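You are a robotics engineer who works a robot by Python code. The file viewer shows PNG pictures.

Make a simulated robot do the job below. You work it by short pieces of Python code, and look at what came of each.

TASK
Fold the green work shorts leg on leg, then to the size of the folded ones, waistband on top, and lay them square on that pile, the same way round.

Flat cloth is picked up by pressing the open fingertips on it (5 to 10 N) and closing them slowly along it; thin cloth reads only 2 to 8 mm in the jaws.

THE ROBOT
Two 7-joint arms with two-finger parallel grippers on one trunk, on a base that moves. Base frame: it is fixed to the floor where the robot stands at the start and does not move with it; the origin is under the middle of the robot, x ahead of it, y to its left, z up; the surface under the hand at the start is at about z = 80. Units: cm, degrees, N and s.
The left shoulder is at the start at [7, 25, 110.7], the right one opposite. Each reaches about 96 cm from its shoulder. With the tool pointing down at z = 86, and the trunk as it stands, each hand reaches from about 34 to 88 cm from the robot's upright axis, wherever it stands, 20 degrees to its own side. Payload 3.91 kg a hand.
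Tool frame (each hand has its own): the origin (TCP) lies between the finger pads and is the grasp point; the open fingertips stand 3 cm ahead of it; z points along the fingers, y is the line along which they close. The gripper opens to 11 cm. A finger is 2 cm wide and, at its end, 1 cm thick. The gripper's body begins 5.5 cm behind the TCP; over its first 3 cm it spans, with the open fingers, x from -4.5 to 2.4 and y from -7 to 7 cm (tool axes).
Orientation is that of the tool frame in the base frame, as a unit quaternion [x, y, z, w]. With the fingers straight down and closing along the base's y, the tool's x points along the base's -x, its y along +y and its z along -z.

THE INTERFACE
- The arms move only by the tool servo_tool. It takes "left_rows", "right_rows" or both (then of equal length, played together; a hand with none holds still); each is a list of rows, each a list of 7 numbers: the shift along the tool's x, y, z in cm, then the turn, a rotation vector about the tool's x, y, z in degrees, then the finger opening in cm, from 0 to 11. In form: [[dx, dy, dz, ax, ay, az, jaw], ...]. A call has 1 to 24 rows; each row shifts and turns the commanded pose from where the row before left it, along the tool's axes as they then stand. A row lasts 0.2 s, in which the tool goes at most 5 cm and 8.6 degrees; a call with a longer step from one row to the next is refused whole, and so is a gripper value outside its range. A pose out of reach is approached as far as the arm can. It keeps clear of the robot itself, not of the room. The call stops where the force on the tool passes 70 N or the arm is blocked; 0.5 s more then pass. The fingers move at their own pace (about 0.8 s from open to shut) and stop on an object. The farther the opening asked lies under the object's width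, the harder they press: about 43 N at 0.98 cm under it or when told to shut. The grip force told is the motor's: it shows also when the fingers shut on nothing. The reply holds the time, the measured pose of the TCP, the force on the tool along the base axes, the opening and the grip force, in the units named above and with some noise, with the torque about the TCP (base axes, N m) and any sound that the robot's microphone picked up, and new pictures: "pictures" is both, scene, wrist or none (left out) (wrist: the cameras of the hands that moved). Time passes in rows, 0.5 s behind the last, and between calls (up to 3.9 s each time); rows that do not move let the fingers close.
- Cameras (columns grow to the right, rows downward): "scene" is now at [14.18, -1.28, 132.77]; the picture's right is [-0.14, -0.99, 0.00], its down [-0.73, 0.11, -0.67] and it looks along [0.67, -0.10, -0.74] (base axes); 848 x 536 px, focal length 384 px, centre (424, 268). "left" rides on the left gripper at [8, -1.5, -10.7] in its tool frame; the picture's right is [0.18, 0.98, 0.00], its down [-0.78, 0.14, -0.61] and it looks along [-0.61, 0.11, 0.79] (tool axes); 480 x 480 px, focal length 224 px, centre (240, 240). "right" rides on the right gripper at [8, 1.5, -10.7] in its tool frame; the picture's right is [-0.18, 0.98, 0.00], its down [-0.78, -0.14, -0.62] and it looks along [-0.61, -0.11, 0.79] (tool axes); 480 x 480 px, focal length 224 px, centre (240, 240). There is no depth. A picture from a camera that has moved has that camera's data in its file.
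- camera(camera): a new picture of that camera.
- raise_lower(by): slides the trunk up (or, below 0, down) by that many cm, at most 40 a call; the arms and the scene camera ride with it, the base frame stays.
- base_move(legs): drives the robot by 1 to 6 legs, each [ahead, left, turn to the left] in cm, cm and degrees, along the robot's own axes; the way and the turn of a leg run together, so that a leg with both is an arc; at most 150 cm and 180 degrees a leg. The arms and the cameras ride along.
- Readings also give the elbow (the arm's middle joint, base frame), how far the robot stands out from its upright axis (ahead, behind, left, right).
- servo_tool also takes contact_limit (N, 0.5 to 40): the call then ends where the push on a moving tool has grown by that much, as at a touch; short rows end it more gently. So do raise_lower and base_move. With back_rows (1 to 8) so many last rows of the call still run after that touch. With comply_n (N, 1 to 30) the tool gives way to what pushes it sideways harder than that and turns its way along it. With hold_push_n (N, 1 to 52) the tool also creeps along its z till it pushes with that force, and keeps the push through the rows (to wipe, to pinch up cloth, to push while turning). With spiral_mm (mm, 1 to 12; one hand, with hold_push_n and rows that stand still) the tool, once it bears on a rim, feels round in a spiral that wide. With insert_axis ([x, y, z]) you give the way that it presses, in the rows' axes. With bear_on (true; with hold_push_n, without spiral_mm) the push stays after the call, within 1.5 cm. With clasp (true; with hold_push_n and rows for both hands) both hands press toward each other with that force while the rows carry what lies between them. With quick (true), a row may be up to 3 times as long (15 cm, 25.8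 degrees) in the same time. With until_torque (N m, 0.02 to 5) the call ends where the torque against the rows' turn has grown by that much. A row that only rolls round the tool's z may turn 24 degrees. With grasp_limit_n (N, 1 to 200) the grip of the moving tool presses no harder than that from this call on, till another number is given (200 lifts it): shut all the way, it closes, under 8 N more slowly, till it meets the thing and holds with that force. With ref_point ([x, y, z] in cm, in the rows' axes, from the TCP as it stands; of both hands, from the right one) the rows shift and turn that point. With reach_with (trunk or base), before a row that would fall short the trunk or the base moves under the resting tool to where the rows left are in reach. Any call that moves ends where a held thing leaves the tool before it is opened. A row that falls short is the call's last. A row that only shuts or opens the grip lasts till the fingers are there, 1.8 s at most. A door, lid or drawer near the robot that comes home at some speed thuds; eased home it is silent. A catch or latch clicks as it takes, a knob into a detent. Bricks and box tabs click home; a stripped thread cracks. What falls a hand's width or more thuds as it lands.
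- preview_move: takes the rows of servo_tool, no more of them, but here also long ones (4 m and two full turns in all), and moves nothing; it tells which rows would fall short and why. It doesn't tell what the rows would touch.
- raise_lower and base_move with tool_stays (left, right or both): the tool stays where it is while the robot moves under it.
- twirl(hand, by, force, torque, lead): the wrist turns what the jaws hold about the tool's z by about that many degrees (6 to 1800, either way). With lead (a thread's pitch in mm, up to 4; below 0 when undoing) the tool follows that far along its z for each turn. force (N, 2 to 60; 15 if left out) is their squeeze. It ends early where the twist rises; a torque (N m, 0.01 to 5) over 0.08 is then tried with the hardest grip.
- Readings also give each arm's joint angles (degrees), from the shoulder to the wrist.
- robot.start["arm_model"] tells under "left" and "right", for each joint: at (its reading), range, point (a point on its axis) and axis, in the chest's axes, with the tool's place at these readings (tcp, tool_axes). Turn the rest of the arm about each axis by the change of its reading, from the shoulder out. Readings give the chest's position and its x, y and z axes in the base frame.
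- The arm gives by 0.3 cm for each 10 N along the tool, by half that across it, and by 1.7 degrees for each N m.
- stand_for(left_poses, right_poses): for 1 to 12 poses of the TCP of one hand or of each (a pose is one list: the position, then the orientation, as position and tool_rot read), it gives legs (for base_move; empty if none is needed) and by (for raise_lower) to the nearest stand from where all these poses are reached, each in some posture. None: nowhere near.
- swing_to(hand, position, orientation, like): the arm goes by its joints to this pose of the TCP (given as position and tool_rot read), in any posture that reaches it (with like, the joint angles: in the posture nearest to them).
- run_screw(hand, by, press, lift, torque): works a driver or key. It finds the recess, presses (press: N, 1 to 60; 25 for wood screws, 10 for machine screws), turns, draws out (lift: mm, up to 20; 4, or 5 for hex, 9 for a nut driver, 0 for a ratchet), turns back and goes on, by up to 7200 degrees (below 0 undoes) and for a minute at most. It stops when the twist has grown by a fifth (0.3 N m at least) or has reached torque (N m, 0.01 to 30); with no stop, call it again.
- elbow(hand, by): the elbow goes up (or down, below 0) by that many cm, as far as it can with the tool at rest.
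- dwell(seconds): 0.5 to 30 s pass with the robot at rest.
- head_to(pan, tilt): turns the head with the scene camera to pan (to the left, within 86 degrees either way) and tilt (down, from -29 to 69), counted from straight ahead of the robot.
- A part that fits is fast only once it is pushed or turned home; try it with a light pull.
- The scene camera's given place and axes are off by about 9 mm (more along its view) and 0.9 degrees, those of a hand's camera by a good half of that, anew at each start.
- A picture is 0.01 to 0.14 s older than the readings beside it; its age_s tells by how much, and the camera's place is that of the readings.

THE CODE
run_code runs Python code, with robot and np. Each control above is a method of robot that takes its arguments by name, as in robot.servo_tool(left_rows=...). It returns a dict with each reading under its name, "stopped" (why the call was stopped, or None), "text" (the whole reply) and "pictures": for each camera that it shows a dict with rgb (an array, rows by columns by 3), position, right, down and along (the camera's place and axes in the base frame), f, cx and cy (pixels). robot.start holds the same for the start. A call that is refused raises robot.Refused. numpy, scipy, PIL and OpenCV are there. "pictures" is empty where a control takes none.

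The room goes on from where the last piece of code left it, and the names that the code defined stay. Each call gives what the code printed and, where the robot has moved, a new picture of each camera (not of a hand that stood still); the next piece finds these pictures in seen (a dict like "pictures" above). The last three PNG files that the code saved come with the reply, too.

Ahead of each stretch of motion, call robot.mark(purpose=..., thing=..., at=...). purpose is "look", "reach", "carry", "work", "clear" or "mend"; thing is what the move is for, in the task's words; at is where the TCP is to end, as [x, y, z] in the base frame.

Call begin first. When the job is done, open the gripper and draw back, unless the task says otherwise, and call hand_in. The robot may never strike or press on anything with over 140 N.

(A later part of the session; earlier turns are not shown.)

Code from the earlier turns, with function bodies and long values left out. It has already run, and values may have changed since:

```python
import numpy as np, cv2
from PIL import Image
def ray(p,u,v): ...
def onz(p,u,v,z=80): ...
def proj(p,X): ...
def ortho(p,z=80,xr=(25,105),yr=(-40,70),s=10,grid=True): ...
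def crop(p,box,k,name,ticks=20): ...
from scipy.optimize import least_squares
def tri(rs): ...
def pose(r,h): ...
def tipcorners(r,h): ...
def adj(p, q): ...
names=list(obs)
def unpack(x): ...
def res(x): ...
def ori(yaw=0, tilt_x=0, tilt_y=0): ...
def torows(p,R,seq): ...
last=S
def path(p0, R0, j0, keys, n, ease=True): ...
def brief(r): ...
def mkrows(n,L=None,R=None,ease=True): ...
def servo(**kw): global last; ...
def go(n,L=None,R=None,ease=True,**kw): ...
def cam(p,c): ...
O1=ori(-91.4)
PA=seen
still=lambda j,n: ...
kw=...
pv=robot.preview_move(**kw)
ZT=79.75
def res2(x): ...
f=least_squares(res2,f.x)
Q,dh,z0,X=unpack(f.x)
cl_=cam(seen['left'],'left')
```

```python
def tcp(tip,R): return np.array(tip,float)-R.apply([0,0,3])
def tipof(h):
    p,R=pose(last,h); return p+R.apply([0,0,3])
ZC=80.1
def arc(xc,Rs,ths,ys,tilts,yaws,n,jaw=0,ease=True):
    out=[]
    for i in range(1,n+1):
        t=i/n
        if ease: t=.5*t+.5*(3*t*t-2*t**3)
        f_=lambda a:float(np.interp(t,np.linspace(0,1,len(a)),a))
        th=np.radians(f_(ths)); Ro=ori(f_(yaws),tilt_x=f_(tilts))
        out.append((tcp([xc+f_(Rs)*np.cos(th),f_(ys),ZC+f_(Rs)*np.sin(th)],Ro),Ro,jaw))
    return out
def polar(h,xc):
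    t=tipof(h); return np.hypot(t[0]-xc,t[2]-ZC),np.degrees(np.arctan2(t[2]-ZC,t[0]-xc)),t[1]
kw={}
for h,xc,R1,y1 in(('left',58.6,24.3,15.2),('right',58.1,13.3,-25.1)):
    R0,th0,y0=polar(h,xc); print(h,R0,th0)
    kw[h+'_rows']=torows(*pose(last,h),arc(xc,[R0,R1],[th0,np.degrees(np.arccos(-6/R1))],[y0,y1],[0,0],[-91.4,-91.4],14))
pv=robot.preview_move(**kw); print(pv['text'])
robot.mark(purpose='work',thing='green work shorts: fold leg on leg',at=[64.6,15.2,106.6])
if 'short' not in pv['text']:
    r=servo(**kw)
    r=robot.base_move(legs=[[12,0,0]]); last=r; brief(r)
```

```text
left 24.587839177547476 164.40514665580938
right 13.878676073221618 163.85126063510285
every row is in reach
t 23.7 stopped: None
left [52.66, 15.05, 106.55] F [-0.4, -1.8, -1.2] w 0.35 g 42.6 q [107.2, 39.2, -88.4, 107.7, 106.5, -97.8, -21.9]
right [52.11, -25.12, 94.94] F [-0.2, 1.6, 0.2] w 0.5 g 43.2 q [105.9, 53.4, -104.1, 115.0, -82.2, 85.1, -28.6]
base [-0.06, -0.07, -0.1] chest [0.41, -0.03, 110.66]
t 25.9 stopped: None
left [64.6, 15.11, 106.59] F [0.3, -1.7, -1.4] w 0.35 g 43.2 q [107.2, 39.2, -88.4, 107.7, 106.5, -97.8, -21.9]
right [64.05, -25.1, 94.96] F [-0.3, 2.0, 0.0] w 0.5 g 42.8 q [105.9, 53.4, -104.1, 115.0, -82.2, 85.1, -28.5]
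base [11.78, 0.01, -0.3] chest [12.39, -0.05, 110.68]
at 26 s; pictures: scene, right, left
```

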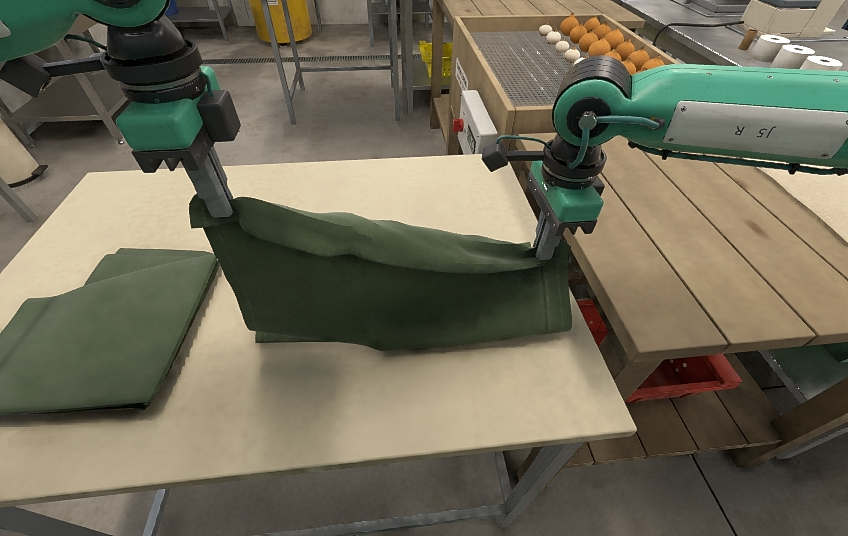

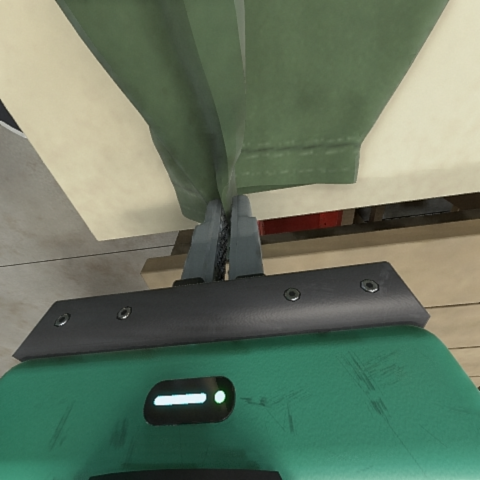

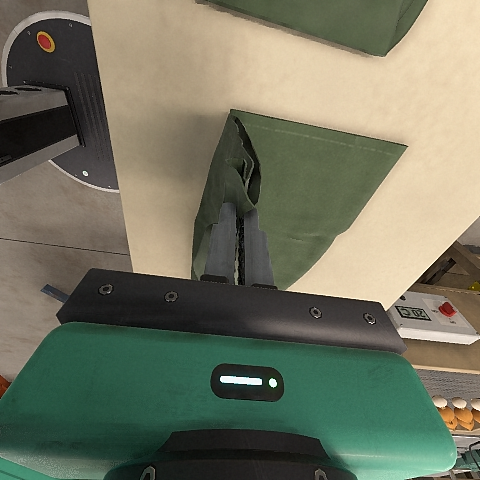

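```python
cl_=cam(seen['left'],'left'); cr_=cam(seen['right'],'right'); cs_=cam(seen['scene'],'scene')
print('hem outer',onz(cl_,408,146,80.2).round(1),'hem inner',onz(cl_,231,109,80.1).round(1), onz(cs_,256,342,80.1).round(1))
print('waist far',onz(cr_,357,183,80.2).round(1),onz(cr_,360,143,80.2).round(1))
print('fold',onz(cs_,385,351,80.3).round(1),onz(cs_,571,331,80.5).round(1))
Image.fromarray(np.hstack([ortho(cl_,z=80.2,xr=(45,100),yr=(-15,40),s=12),ortho(cr_,z=80.2,xr=(45,100),yr=(-40,15),s=12)])).save('c.png')
crop(seen['scene'],(160,160,620,380),3,'a.png')
def laydown(tl,tr,xl=84.6,xr=71.8):
    kw={}
    for h,xc,x1,y1,tt in(('left',58.6,xl,14.0,tl),('right',58.1,xr,-25.8,tr)):
        R0,th0,y0=polar(h,xc); hh=1.6
        kw[h+'_rows']=torows(*pose(last,h),arc(xc,[R0,R0+.2,np.hypot(x1-xc,hh)],[th0,np.degrees(np.arctan2(hh,x1-xc))],[y0,y1],[0,tt*.6,tt],[-91.4,-92],14))
    return kw
for tl in(-20,-25,-30,-35):
    print(tl,robot.preview_move(**laydown(tl,-40,xl=84.2))['text'])
```

```text
hem outer [91.1 17.4 80.2] hem inner [62.8 18.4 80.1] [62.7 18.2 80.1]
waist far [ 77.5 -31.   80.2] [ 77.3 -26.4  80.2]
fold [58.3 -1.1 80.3] [ 57.7 -30.1  80.5]
-20 every row is in reach
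-25 every row is in reach
-30 left hand would fall short: row 14 (row 14: the arm is stretched; short by 0.8 cm and 1.0 degrees; the last pose is in reach with the trunk moved by -5.0 cm; with reach_with the robot looks for a place from which the rows are in reach)
-35 left hand would fall short: row 12, 13, 14 (row 12: joint 6 at its end (1 is at the shoulder); short by 0.3 cm and 0.0 degrees; no clear posture reaches the last pose from here; it does with the base 10.0 cm ahead and 0.0 to the left; it does with the tool turned by [-1.0, -30.0, 1.0] degrees about the base axes; with reach_with the robot looks for a place from which the rows are in reach)
at 27 s; pictures: scene, c.png, a.png
```

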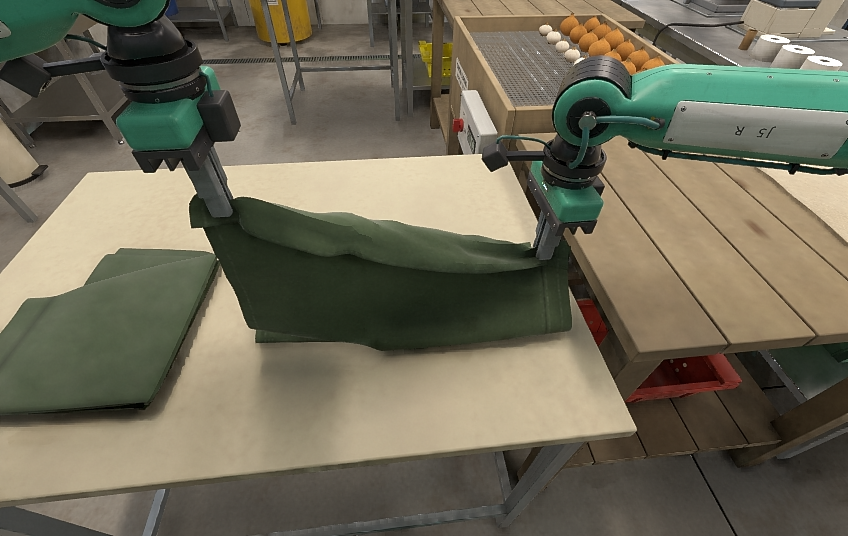

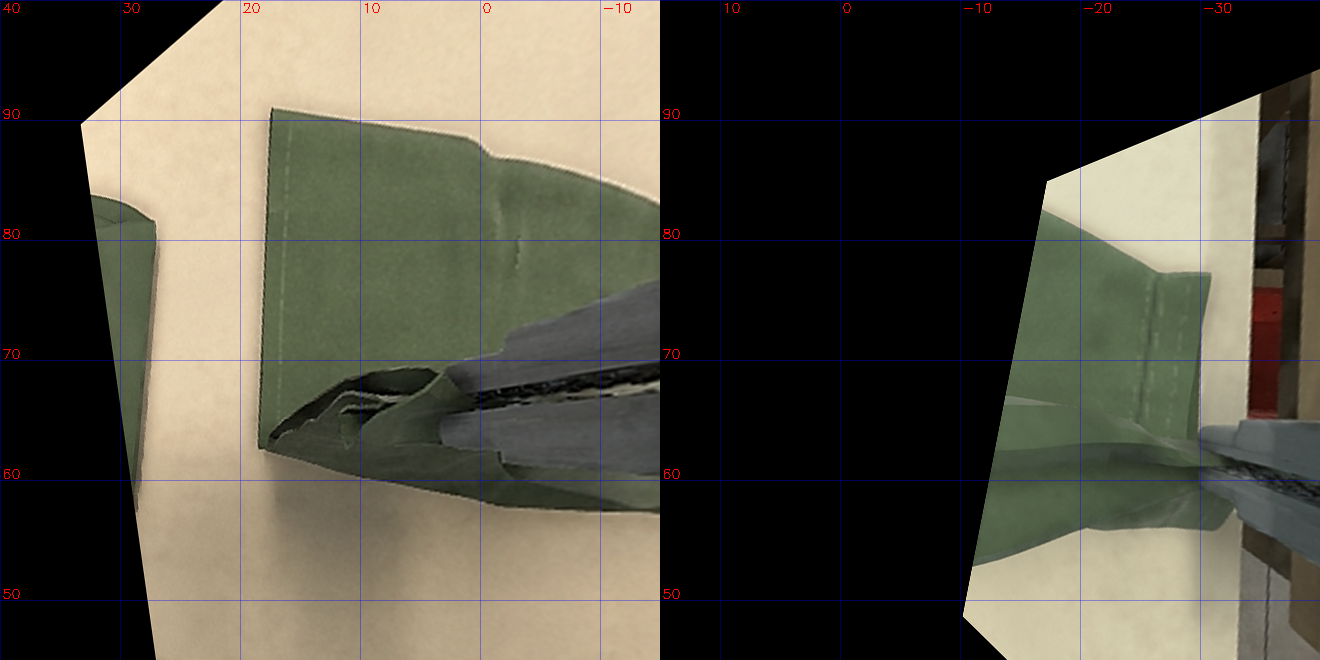

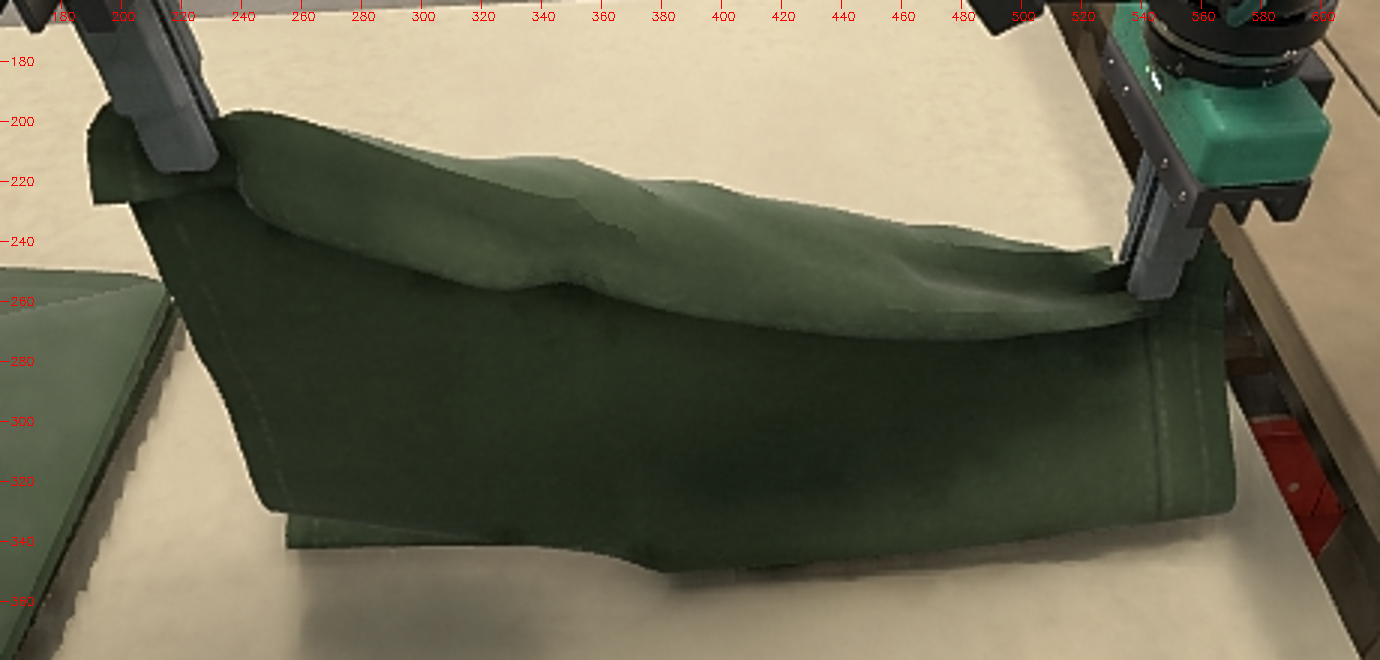

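```python
def laydown():
    kw={}
    for h,xc,x1,y1,tt in(('left',58.8,84.0,13.8,-26),('right',58.0,71.3,-26.2,-40)):
        R0,th0,y0=polar(h,xc); hh=1.8
        kw[h+'_rows']=torows(*pose(last,h),arc(xc,[R0,R0+.2,np.hypot(x1-xc,hh)],[th0,np.degrees(np.arctan2(hh,x1-xc))],[y0,y1],[0,tt*.6,tt],[-91.4,-92],15))
    return kw
kw=laydown(); pv=robot.preview_move(**kw); print(pv['text'])
robot.mark(purpose='work',thing='green work shorts: fold leg on leg',at=[85.3,13.8,84.6])
if 'short' not in pv['text']:
    r=servo(**kw); print(tipof('left'),tipof('right'))
    crop(seen['scene'],(200,170,620,380),3,'a.png')
```

```text
every row is in reach
t 30.8 stopped: None
left [85.35, 13.8, 84.54] F [-0.2, -0.4, 0.7] w 0.35 g 42.8 q [84.6, 5.4, -96.1, 29.0, 103.7, -105.7, -67.5]
right [73.29, -26.18, 84.17] F [0.5, 0.9, 1.7] w 0.5 g 42.8 q [88.8, 31.0, -107.5, 65.1, -61.6, 106.7, -54.7]
base [11.77, 0.01, -0.3] chest [12.53, -0.08, 110.93]
[84.03449278 13.79715289 81.84381146] [ 71.36395046 -26.17168485  81.86994261]
at 31 s; pictures: scene, right, left, a.png
```

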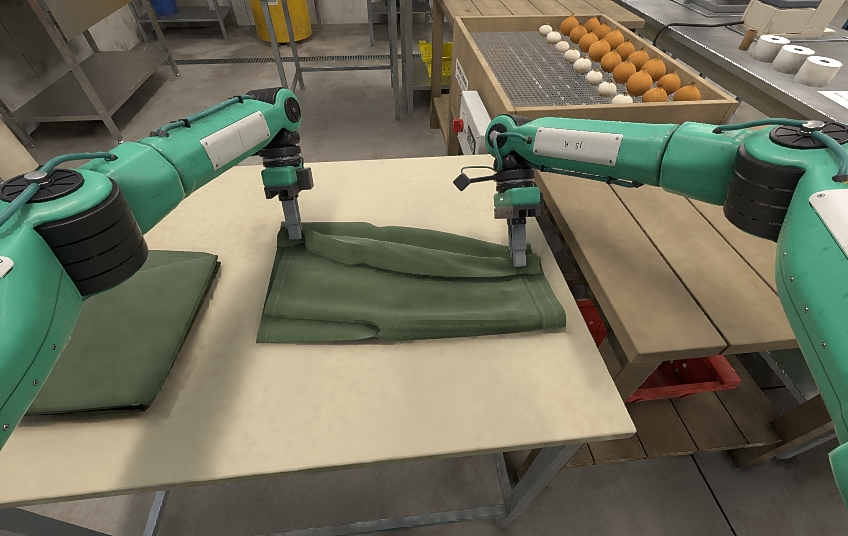

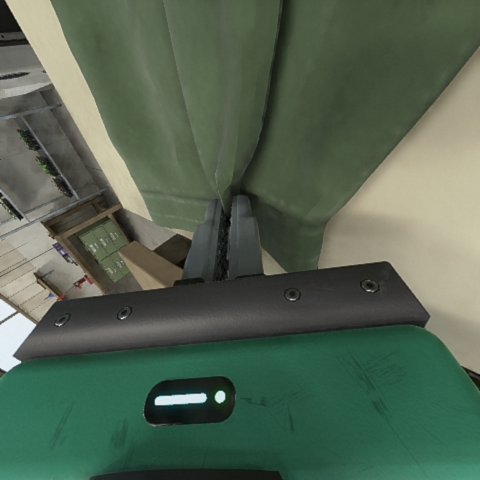

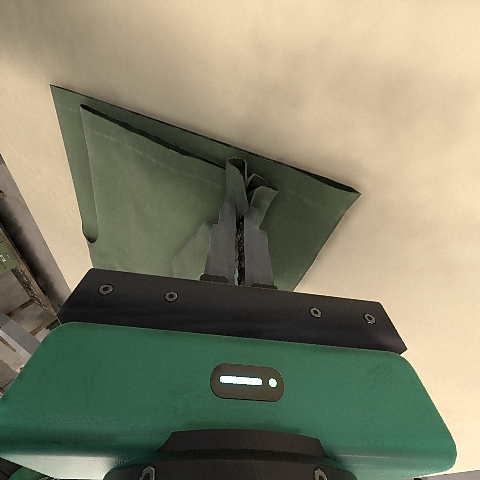

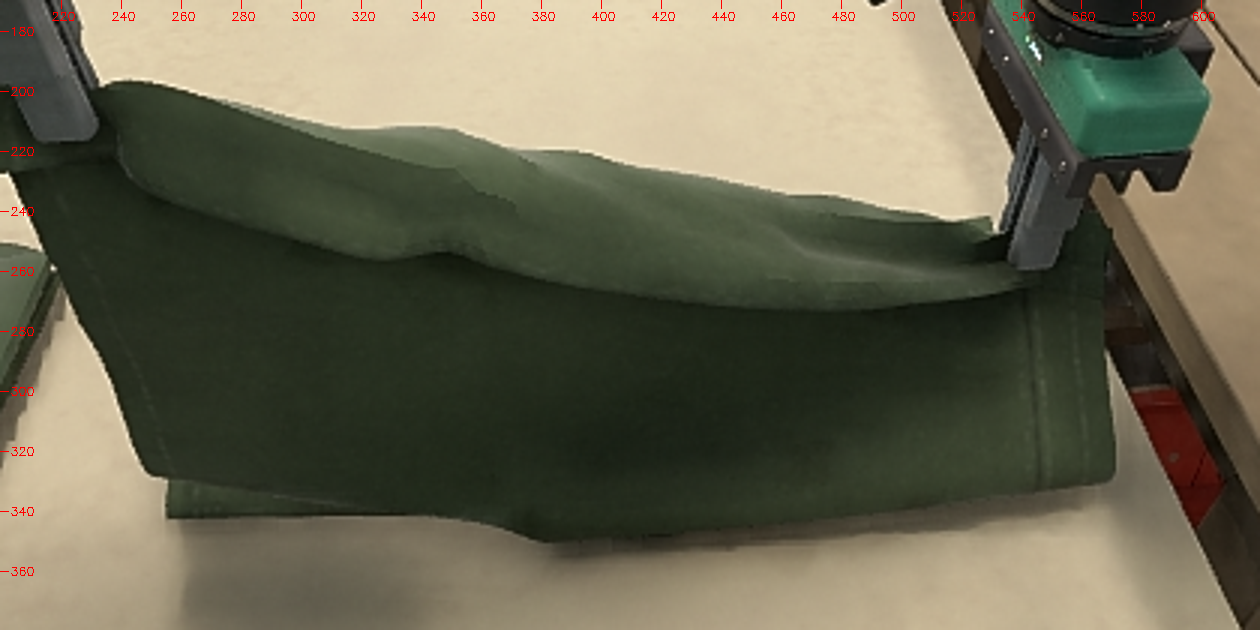

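```python
cl_=cam(seen['left'],'left'); cr_=cam(seen['right'],'right'); cs_=cam(seen['scene'],'scene')
crop(seen['scene'],(220,190,600,370),4,'a.png')
crop(seen['left'],(30,60,400,300),4,'b.png')
Image.fromarray(ortho(cs_,z=80.8,xr=(45,100),yr=(-40,30),s=18)).save('o1.png')
print(onz(cl_,50,85,80.1),onz(cl_,82,105,80.8),onz(cl_,361,193,80.2))
```

```text
[63.21275477 18.49686689 80.1       ] [68.07484727 17.81123915 80.8       ] [91.03395336 17.26735278 80.2       ]
at 31 s; pictures: a.png, b.png, o1.png
```

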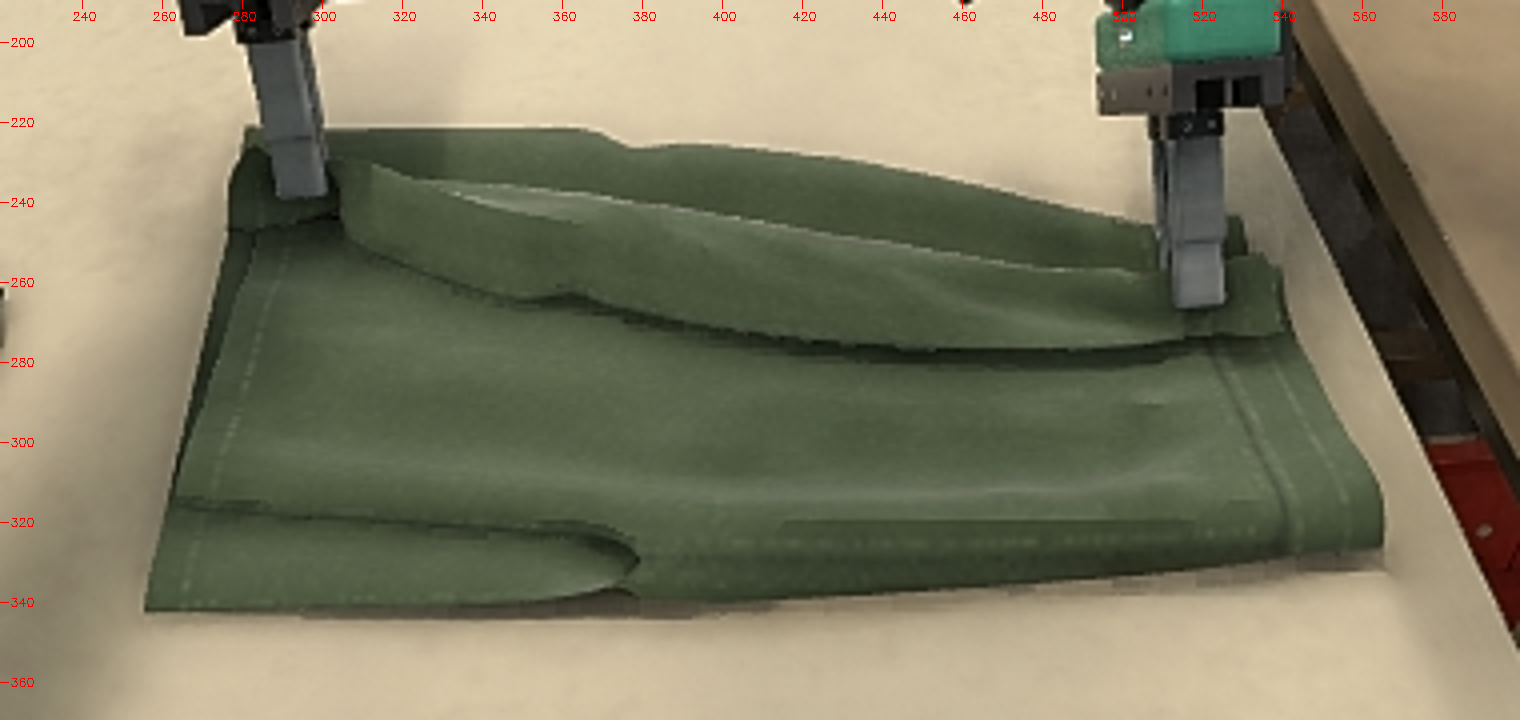

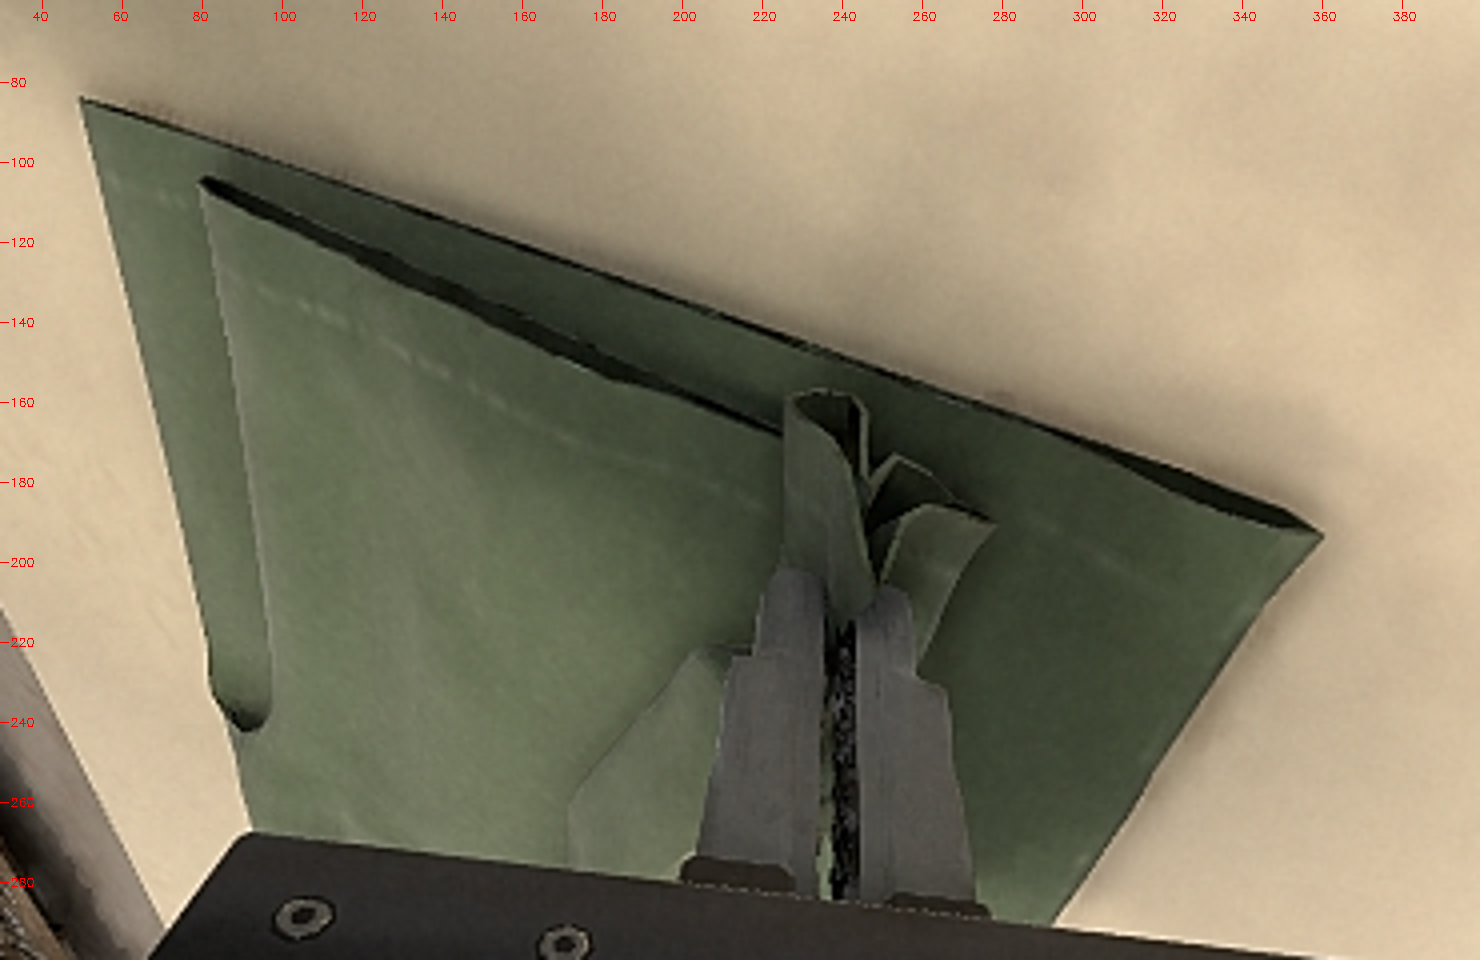

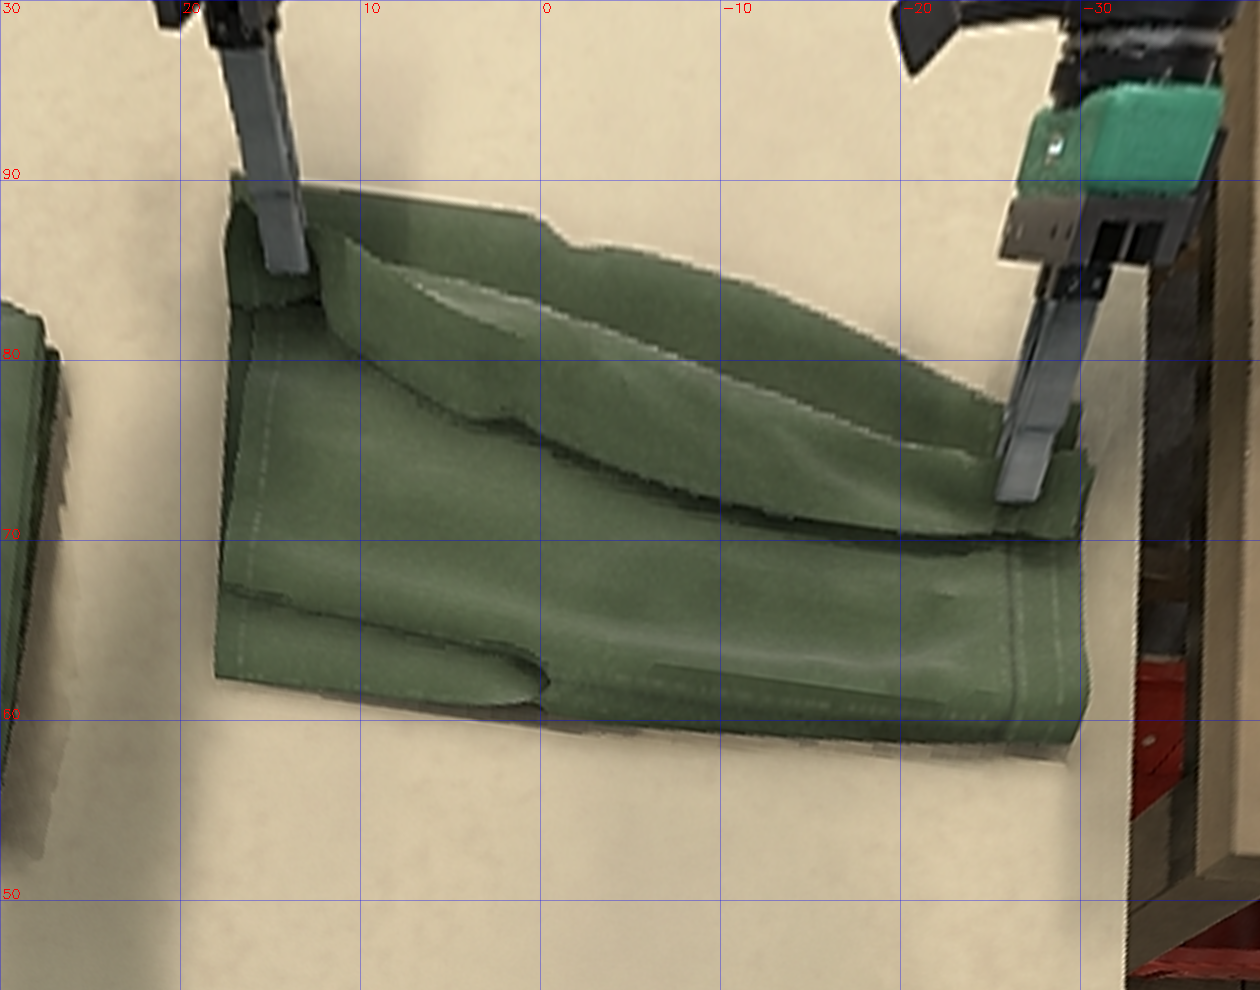

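```python
def K(t,tip,R,j=0): return (t,tcp(tip,R),R,j)
L=[K(.2,(75.5,14.2,80+15),ori(-91.5,-18)),K(.42,(63,14.8,80+23.6),ori(-91.5,-6)),K(.72,(72.8,14.5,80+13.5),ori(-91.5,-22)),K(1,(79.7,14.3,81.8),ori(-91.5,-35))]
R=[K(.2,(67.5,-25.9,80+7.5),ori(-91.5,-28)),K(.42,(61.5,-25.3,80+11.8),ori(-91.5,-16)),K(.72,(66.7,-25.8,80+7.2),ori(-91.5,-28)),K(1,(70.0,-26.2,81.8),ori(-91.5,-40))]
kw=mkrows(24,L,R); pv=robot.preview_move(**kw); print(pv['text'])
robot.mark(purpose='mend',thing='green work shorts: lay the upper leg square on the lower',at=[81.4,14.3,84.3])
def look_cloth(z=80.8,xr=(45,100),yr=(-40,30),s=18,box=None):
    global PS
    PS=robot.camera(camera='scene')['pictures']['scene']
    Image.fromarray(ortho(cam(PS,'scene'),z=z,xr=xr,yr=yr,s=s)).save('o1.png')
    if box: crop(PS,box,4,'a.png')
if 'short' not in pv['text']:
    r=servo(**kw); print(tipof('left'),tipof('right'))
    look_cloth(box=(220,190,600,370))
```

```text
every row is in reach
t 35.9 stopped: None
left [81.36, 14.3, 84.23] F [-0.3, 0.6, 0.3] w 0.35 g 43.0 q [84.2, 9.5, -97.5, 37.4, 109.6, -110.9, -61.8]
right [71.9, -26.28, 84.1] F [-0.2, 0.6, 1.1] w 0.47 g 42.6 q [89.9, 32.7, -108.7, 69.1, -60.7, 105.7, -53.3]
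base [11.77, 0.01, -0.3] chest [12.57, -0.09, 110.62]
[79.64713355 14.30943659 81.76707502] [ 69.96344712 -26.29067851  81.80878877]
at 36 s; pictures: scene, right, left, o1.png, a.png
```

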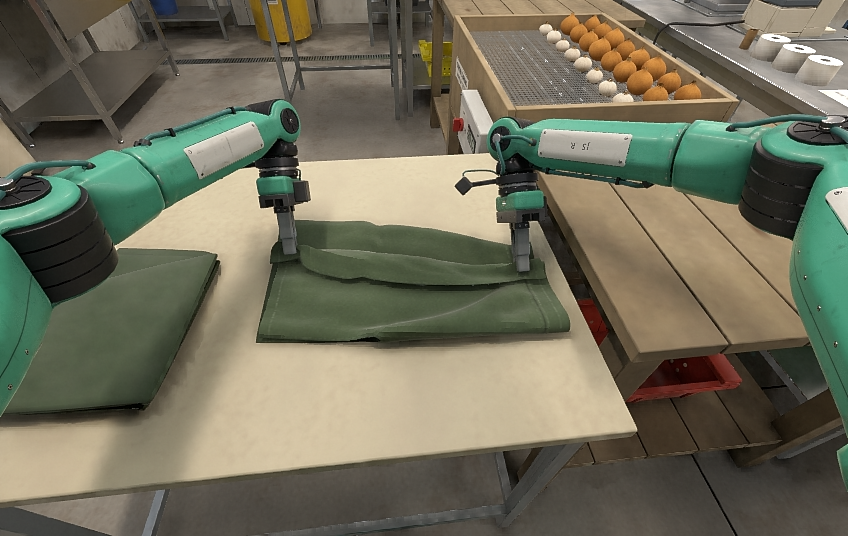

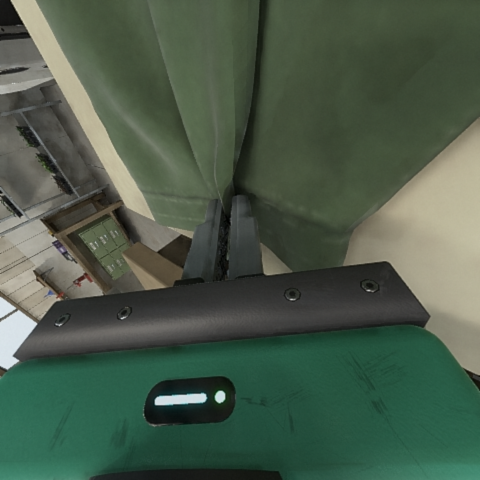

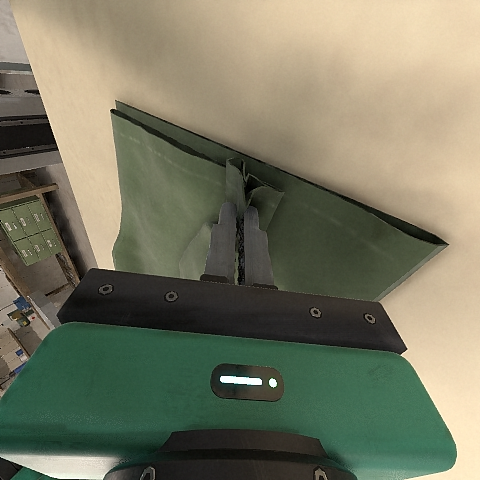

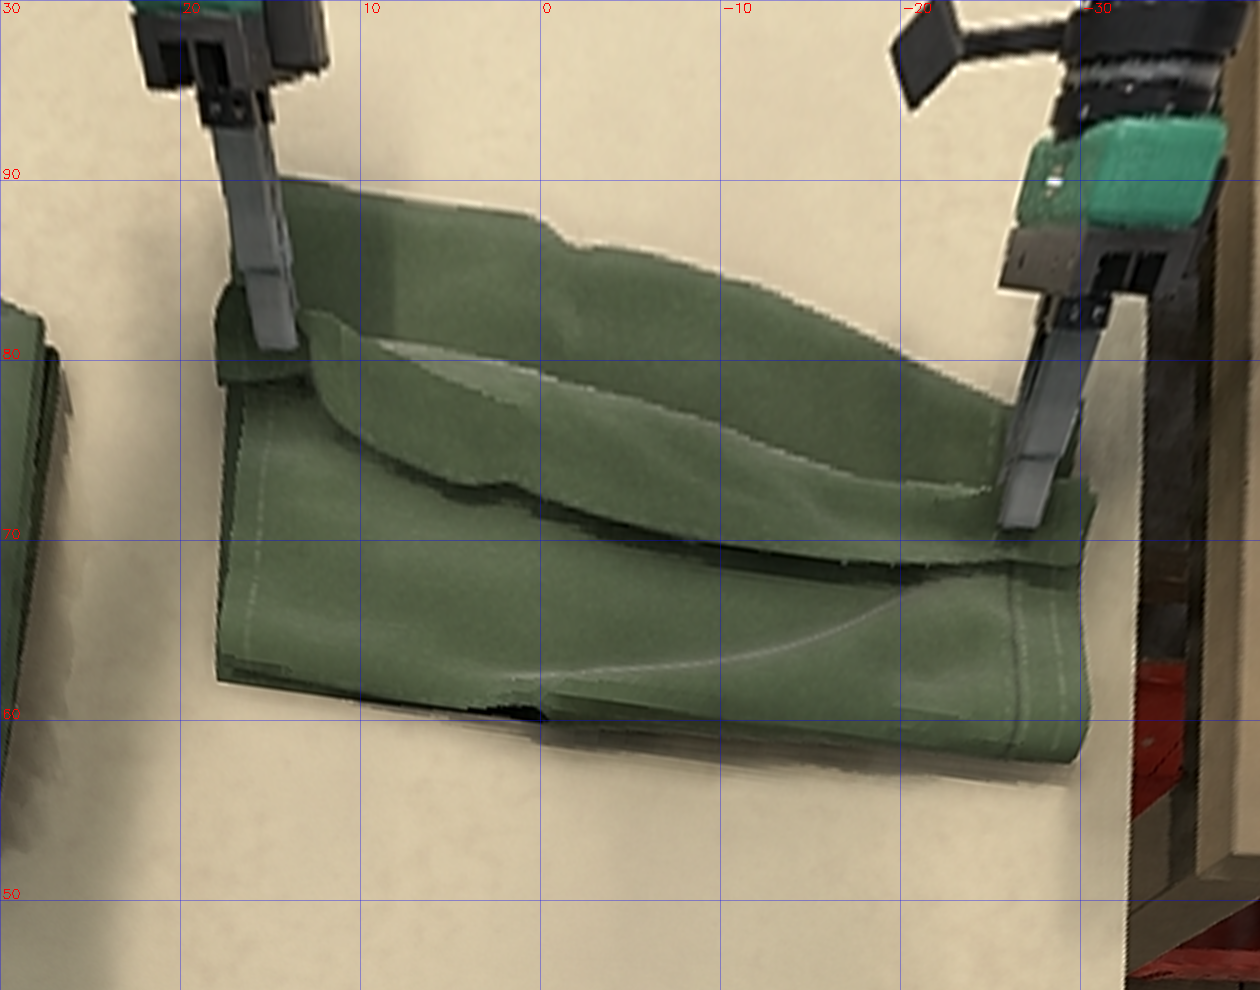

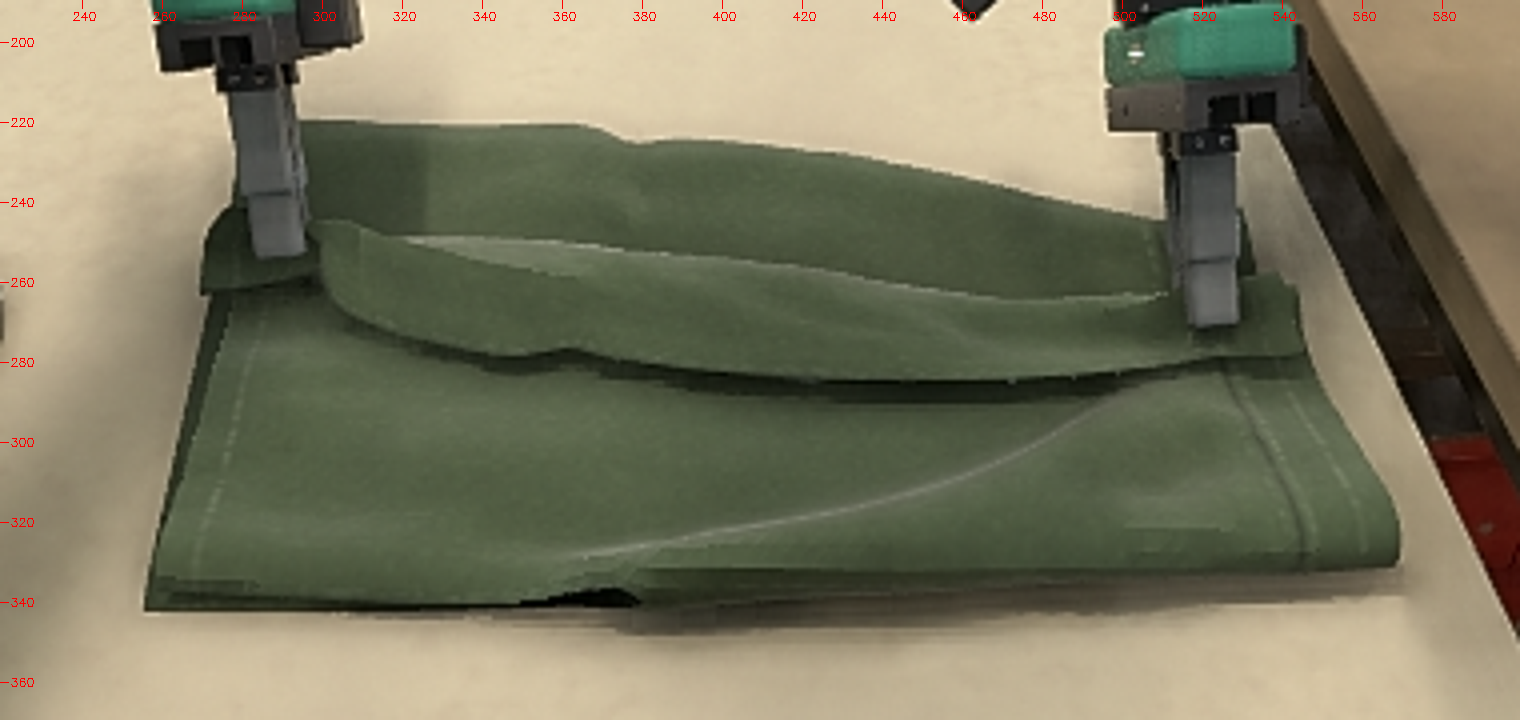

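```python
L=[K(.2,(79.9,14.3,81.9),ori(-91.5,-33),2.4),K(.55,(85,14.2,81.5),ori(-91.5,-18),2.4),K(.88,(91.3,14,81.5),ori(-91.5,-4),2.4),K(1,(92.3,14,83.5),ori(-91.5,0),2.4)]
R=[K(.2,(70.2,-26.3,82),ori(-91.5,-38),2.4),K(.55,(74.3,-26.3,81.6),ori(-91.5,-25),2.4),K(.88,(79.3,-26.4,81.5),ori(-91.5,-12),2.4),K(1,(80.3,-26.4,83.5),ori(-91.5,-8),2.4)]
kw=mkrows(18,L,R,ease=False); pv=robot.preview_move(**kw); print(pv['text'])
robot.mark(purpose='clear',thing='green work shorts: let go and brush the edge out',at=[92.3,14,86.5])
if 'short' not in pv['text']:
    r=servo(**kw); print(tipof('left'),tipof('right'))
    look_cloth(box=(220,190,600,370))
```

```text
every row is in reach
t 40.0 stopped: None
left [92.32, 14.04, 86.47] F [0.3, 0.4, 0.1] w 2.45 g 0.1 q [88.6, 10.4, -97.3, 39.5, 95.1, -84.0, -62.9]
right [80.7, -26.37, 86.46] F [-0.2, -0.1, 0.1] w 2.4 g 0.0 q [94.4, 35.5, -105.6, 73.6, -77.8, 84.6, -52.7]
base [11.76, 0.01, -0.3] chest [12.55, -0.08, 110.7]
[92.3072073  14.03595578 83.47003   ] [ 80.27708987 -26.34917951  83.49003139]
at 40 s; pictures: scene, right, left, o1.png, a.png
```

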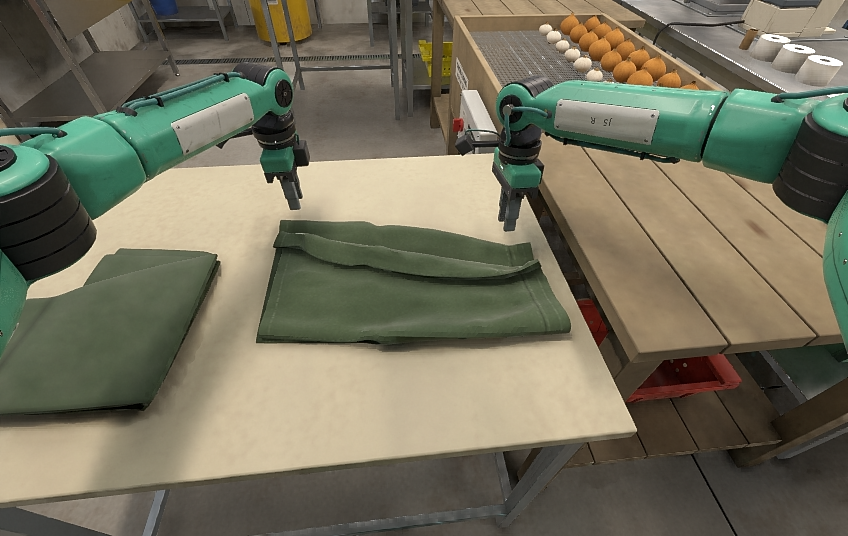

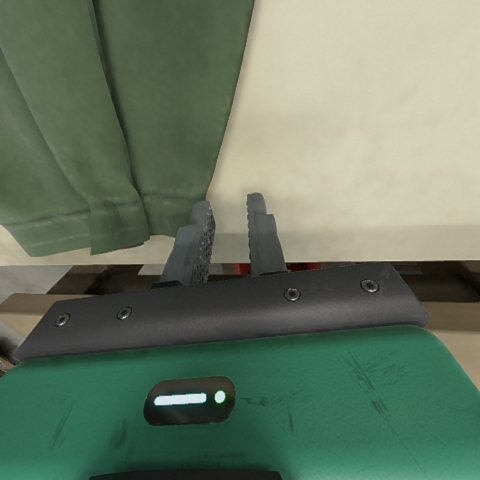

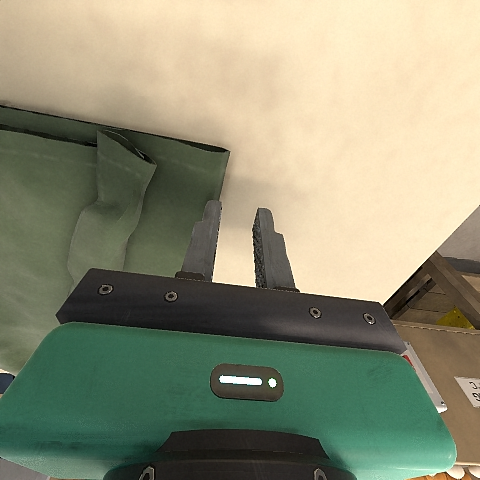

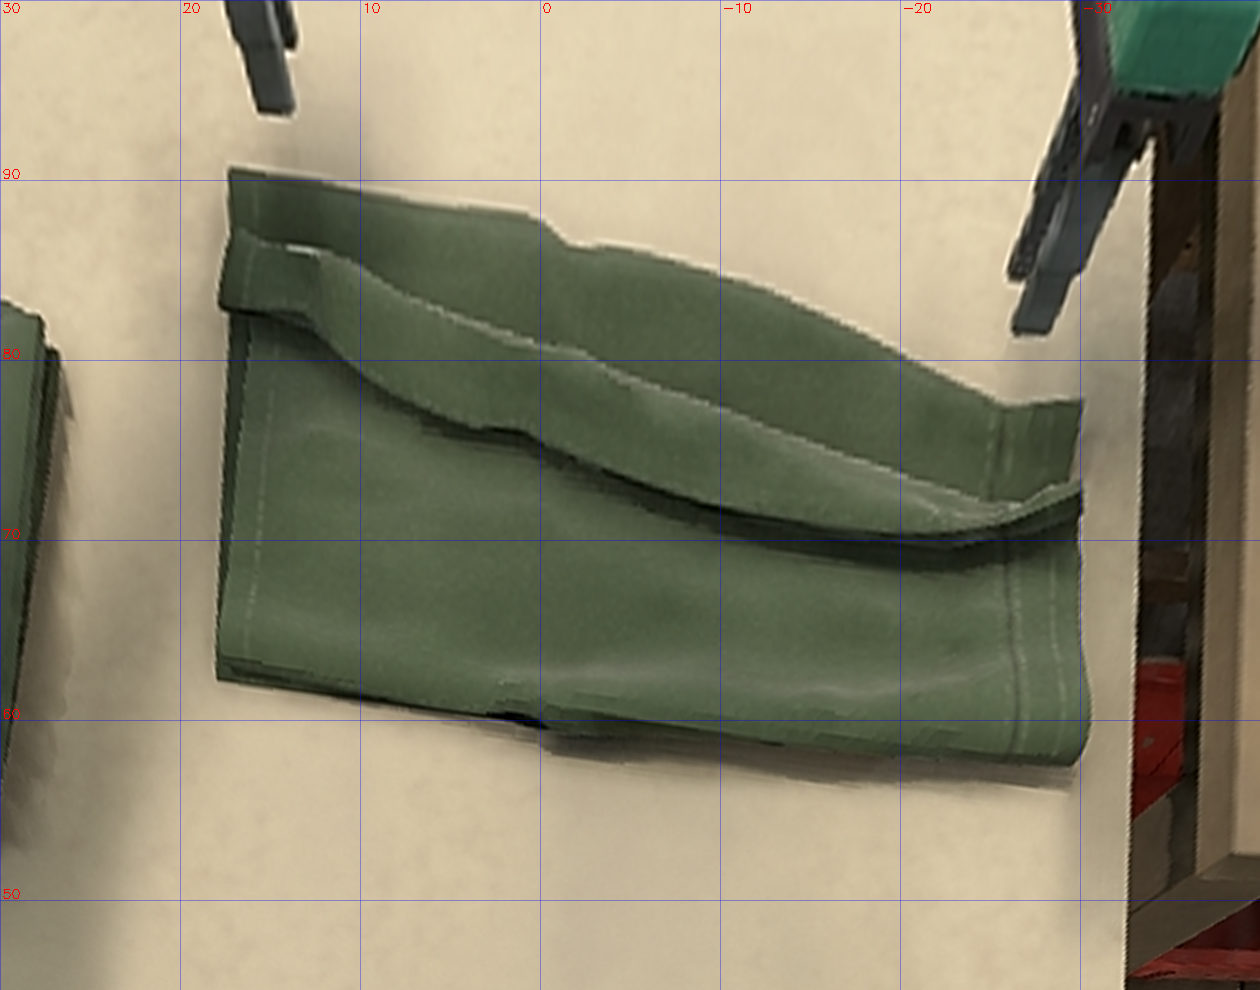

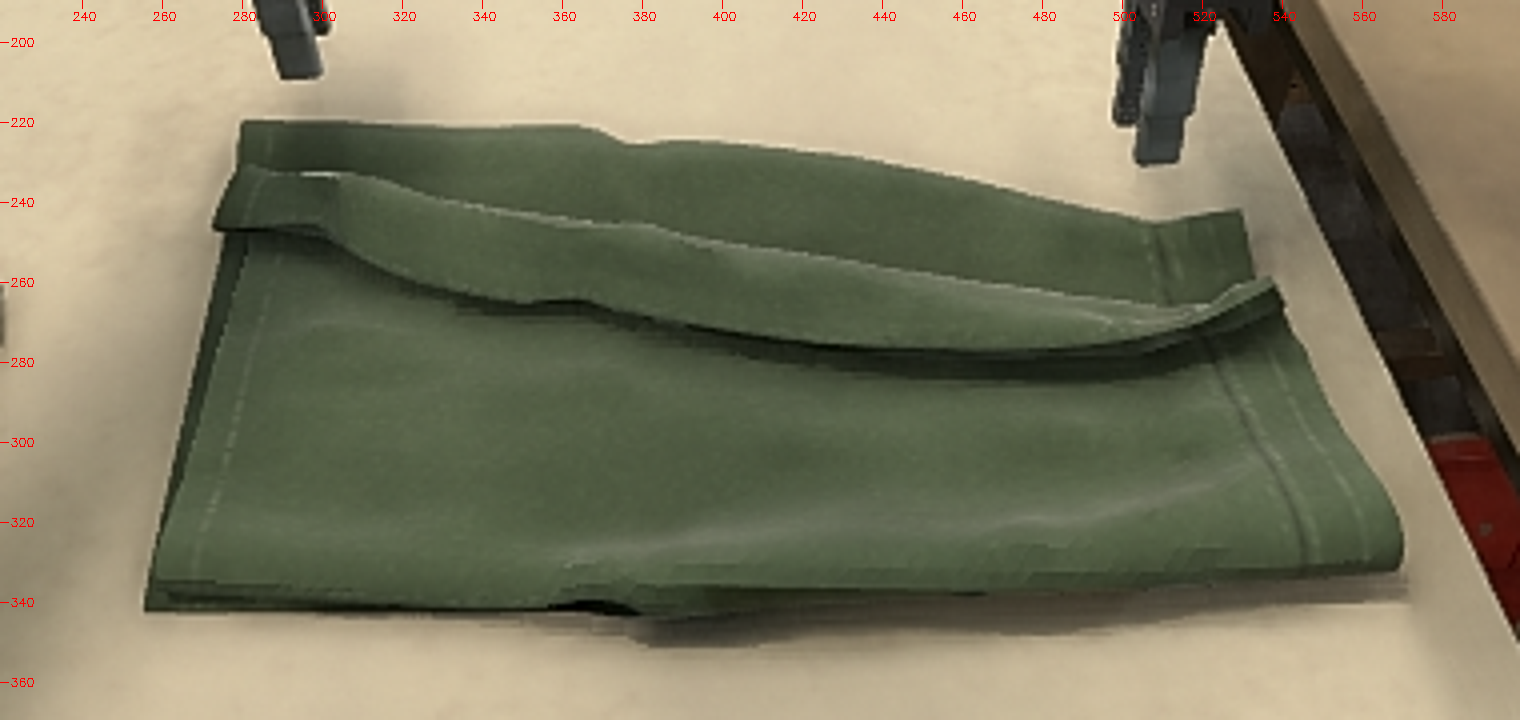

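```python
O0=ori(-3)
L=[K(.3,(86,11.5,87.5),ori(-68),4),K(.75,(72.5,6,86.5),ori(-16),8),K(1,(71.3,5,82.3),O0,8)]
R=[K(.3,(76,-23,87.5),ori(-68),4),K(.75,(66,-16,86.5),ori(-16),8),K(1,(65.2,-15,82.7),O0,8)]
kw=mkrows(16,L,R,ease=False); pv=robot.preview_move(**kw); print(pv['text'])
robot.mark(purpose='mend',thing='green work shorts: stroke the turned-back edge flat',at=[71.3,5,85.3])
if 'short' not in pv['text']:
    r=servo(**kw); print(tipof('left'),tipof('right'))
    look_cloth(box=(220,190,600,370))
```

```text
every row is in reach
t 44.3 stopped: None
left [71.36, 4.9, 85.35] F [0.0, 0.1, 0.4] w 7.97 g 0.2 q [95.0, 21.8, -105.5, 92.9, 93.9, -76.0, 67.1]
right [65.19, -14.96, 85.65] F [-0.3, -0.1, 0.1] w 8.03 g 0.0 q [96.3, 38.4, -106.4, 110.7, -90.3, 76.6, -105.1]
base [11.77, 0.01, -0.3] chest [12.46, -0.04, 110.49]
[71.35985009  4.89400375 82.350006  ] [ 65.20164212 -14.97233753  82.65004796]
at 44 s; pictures: scene, right, left, o1.png, a.png
```

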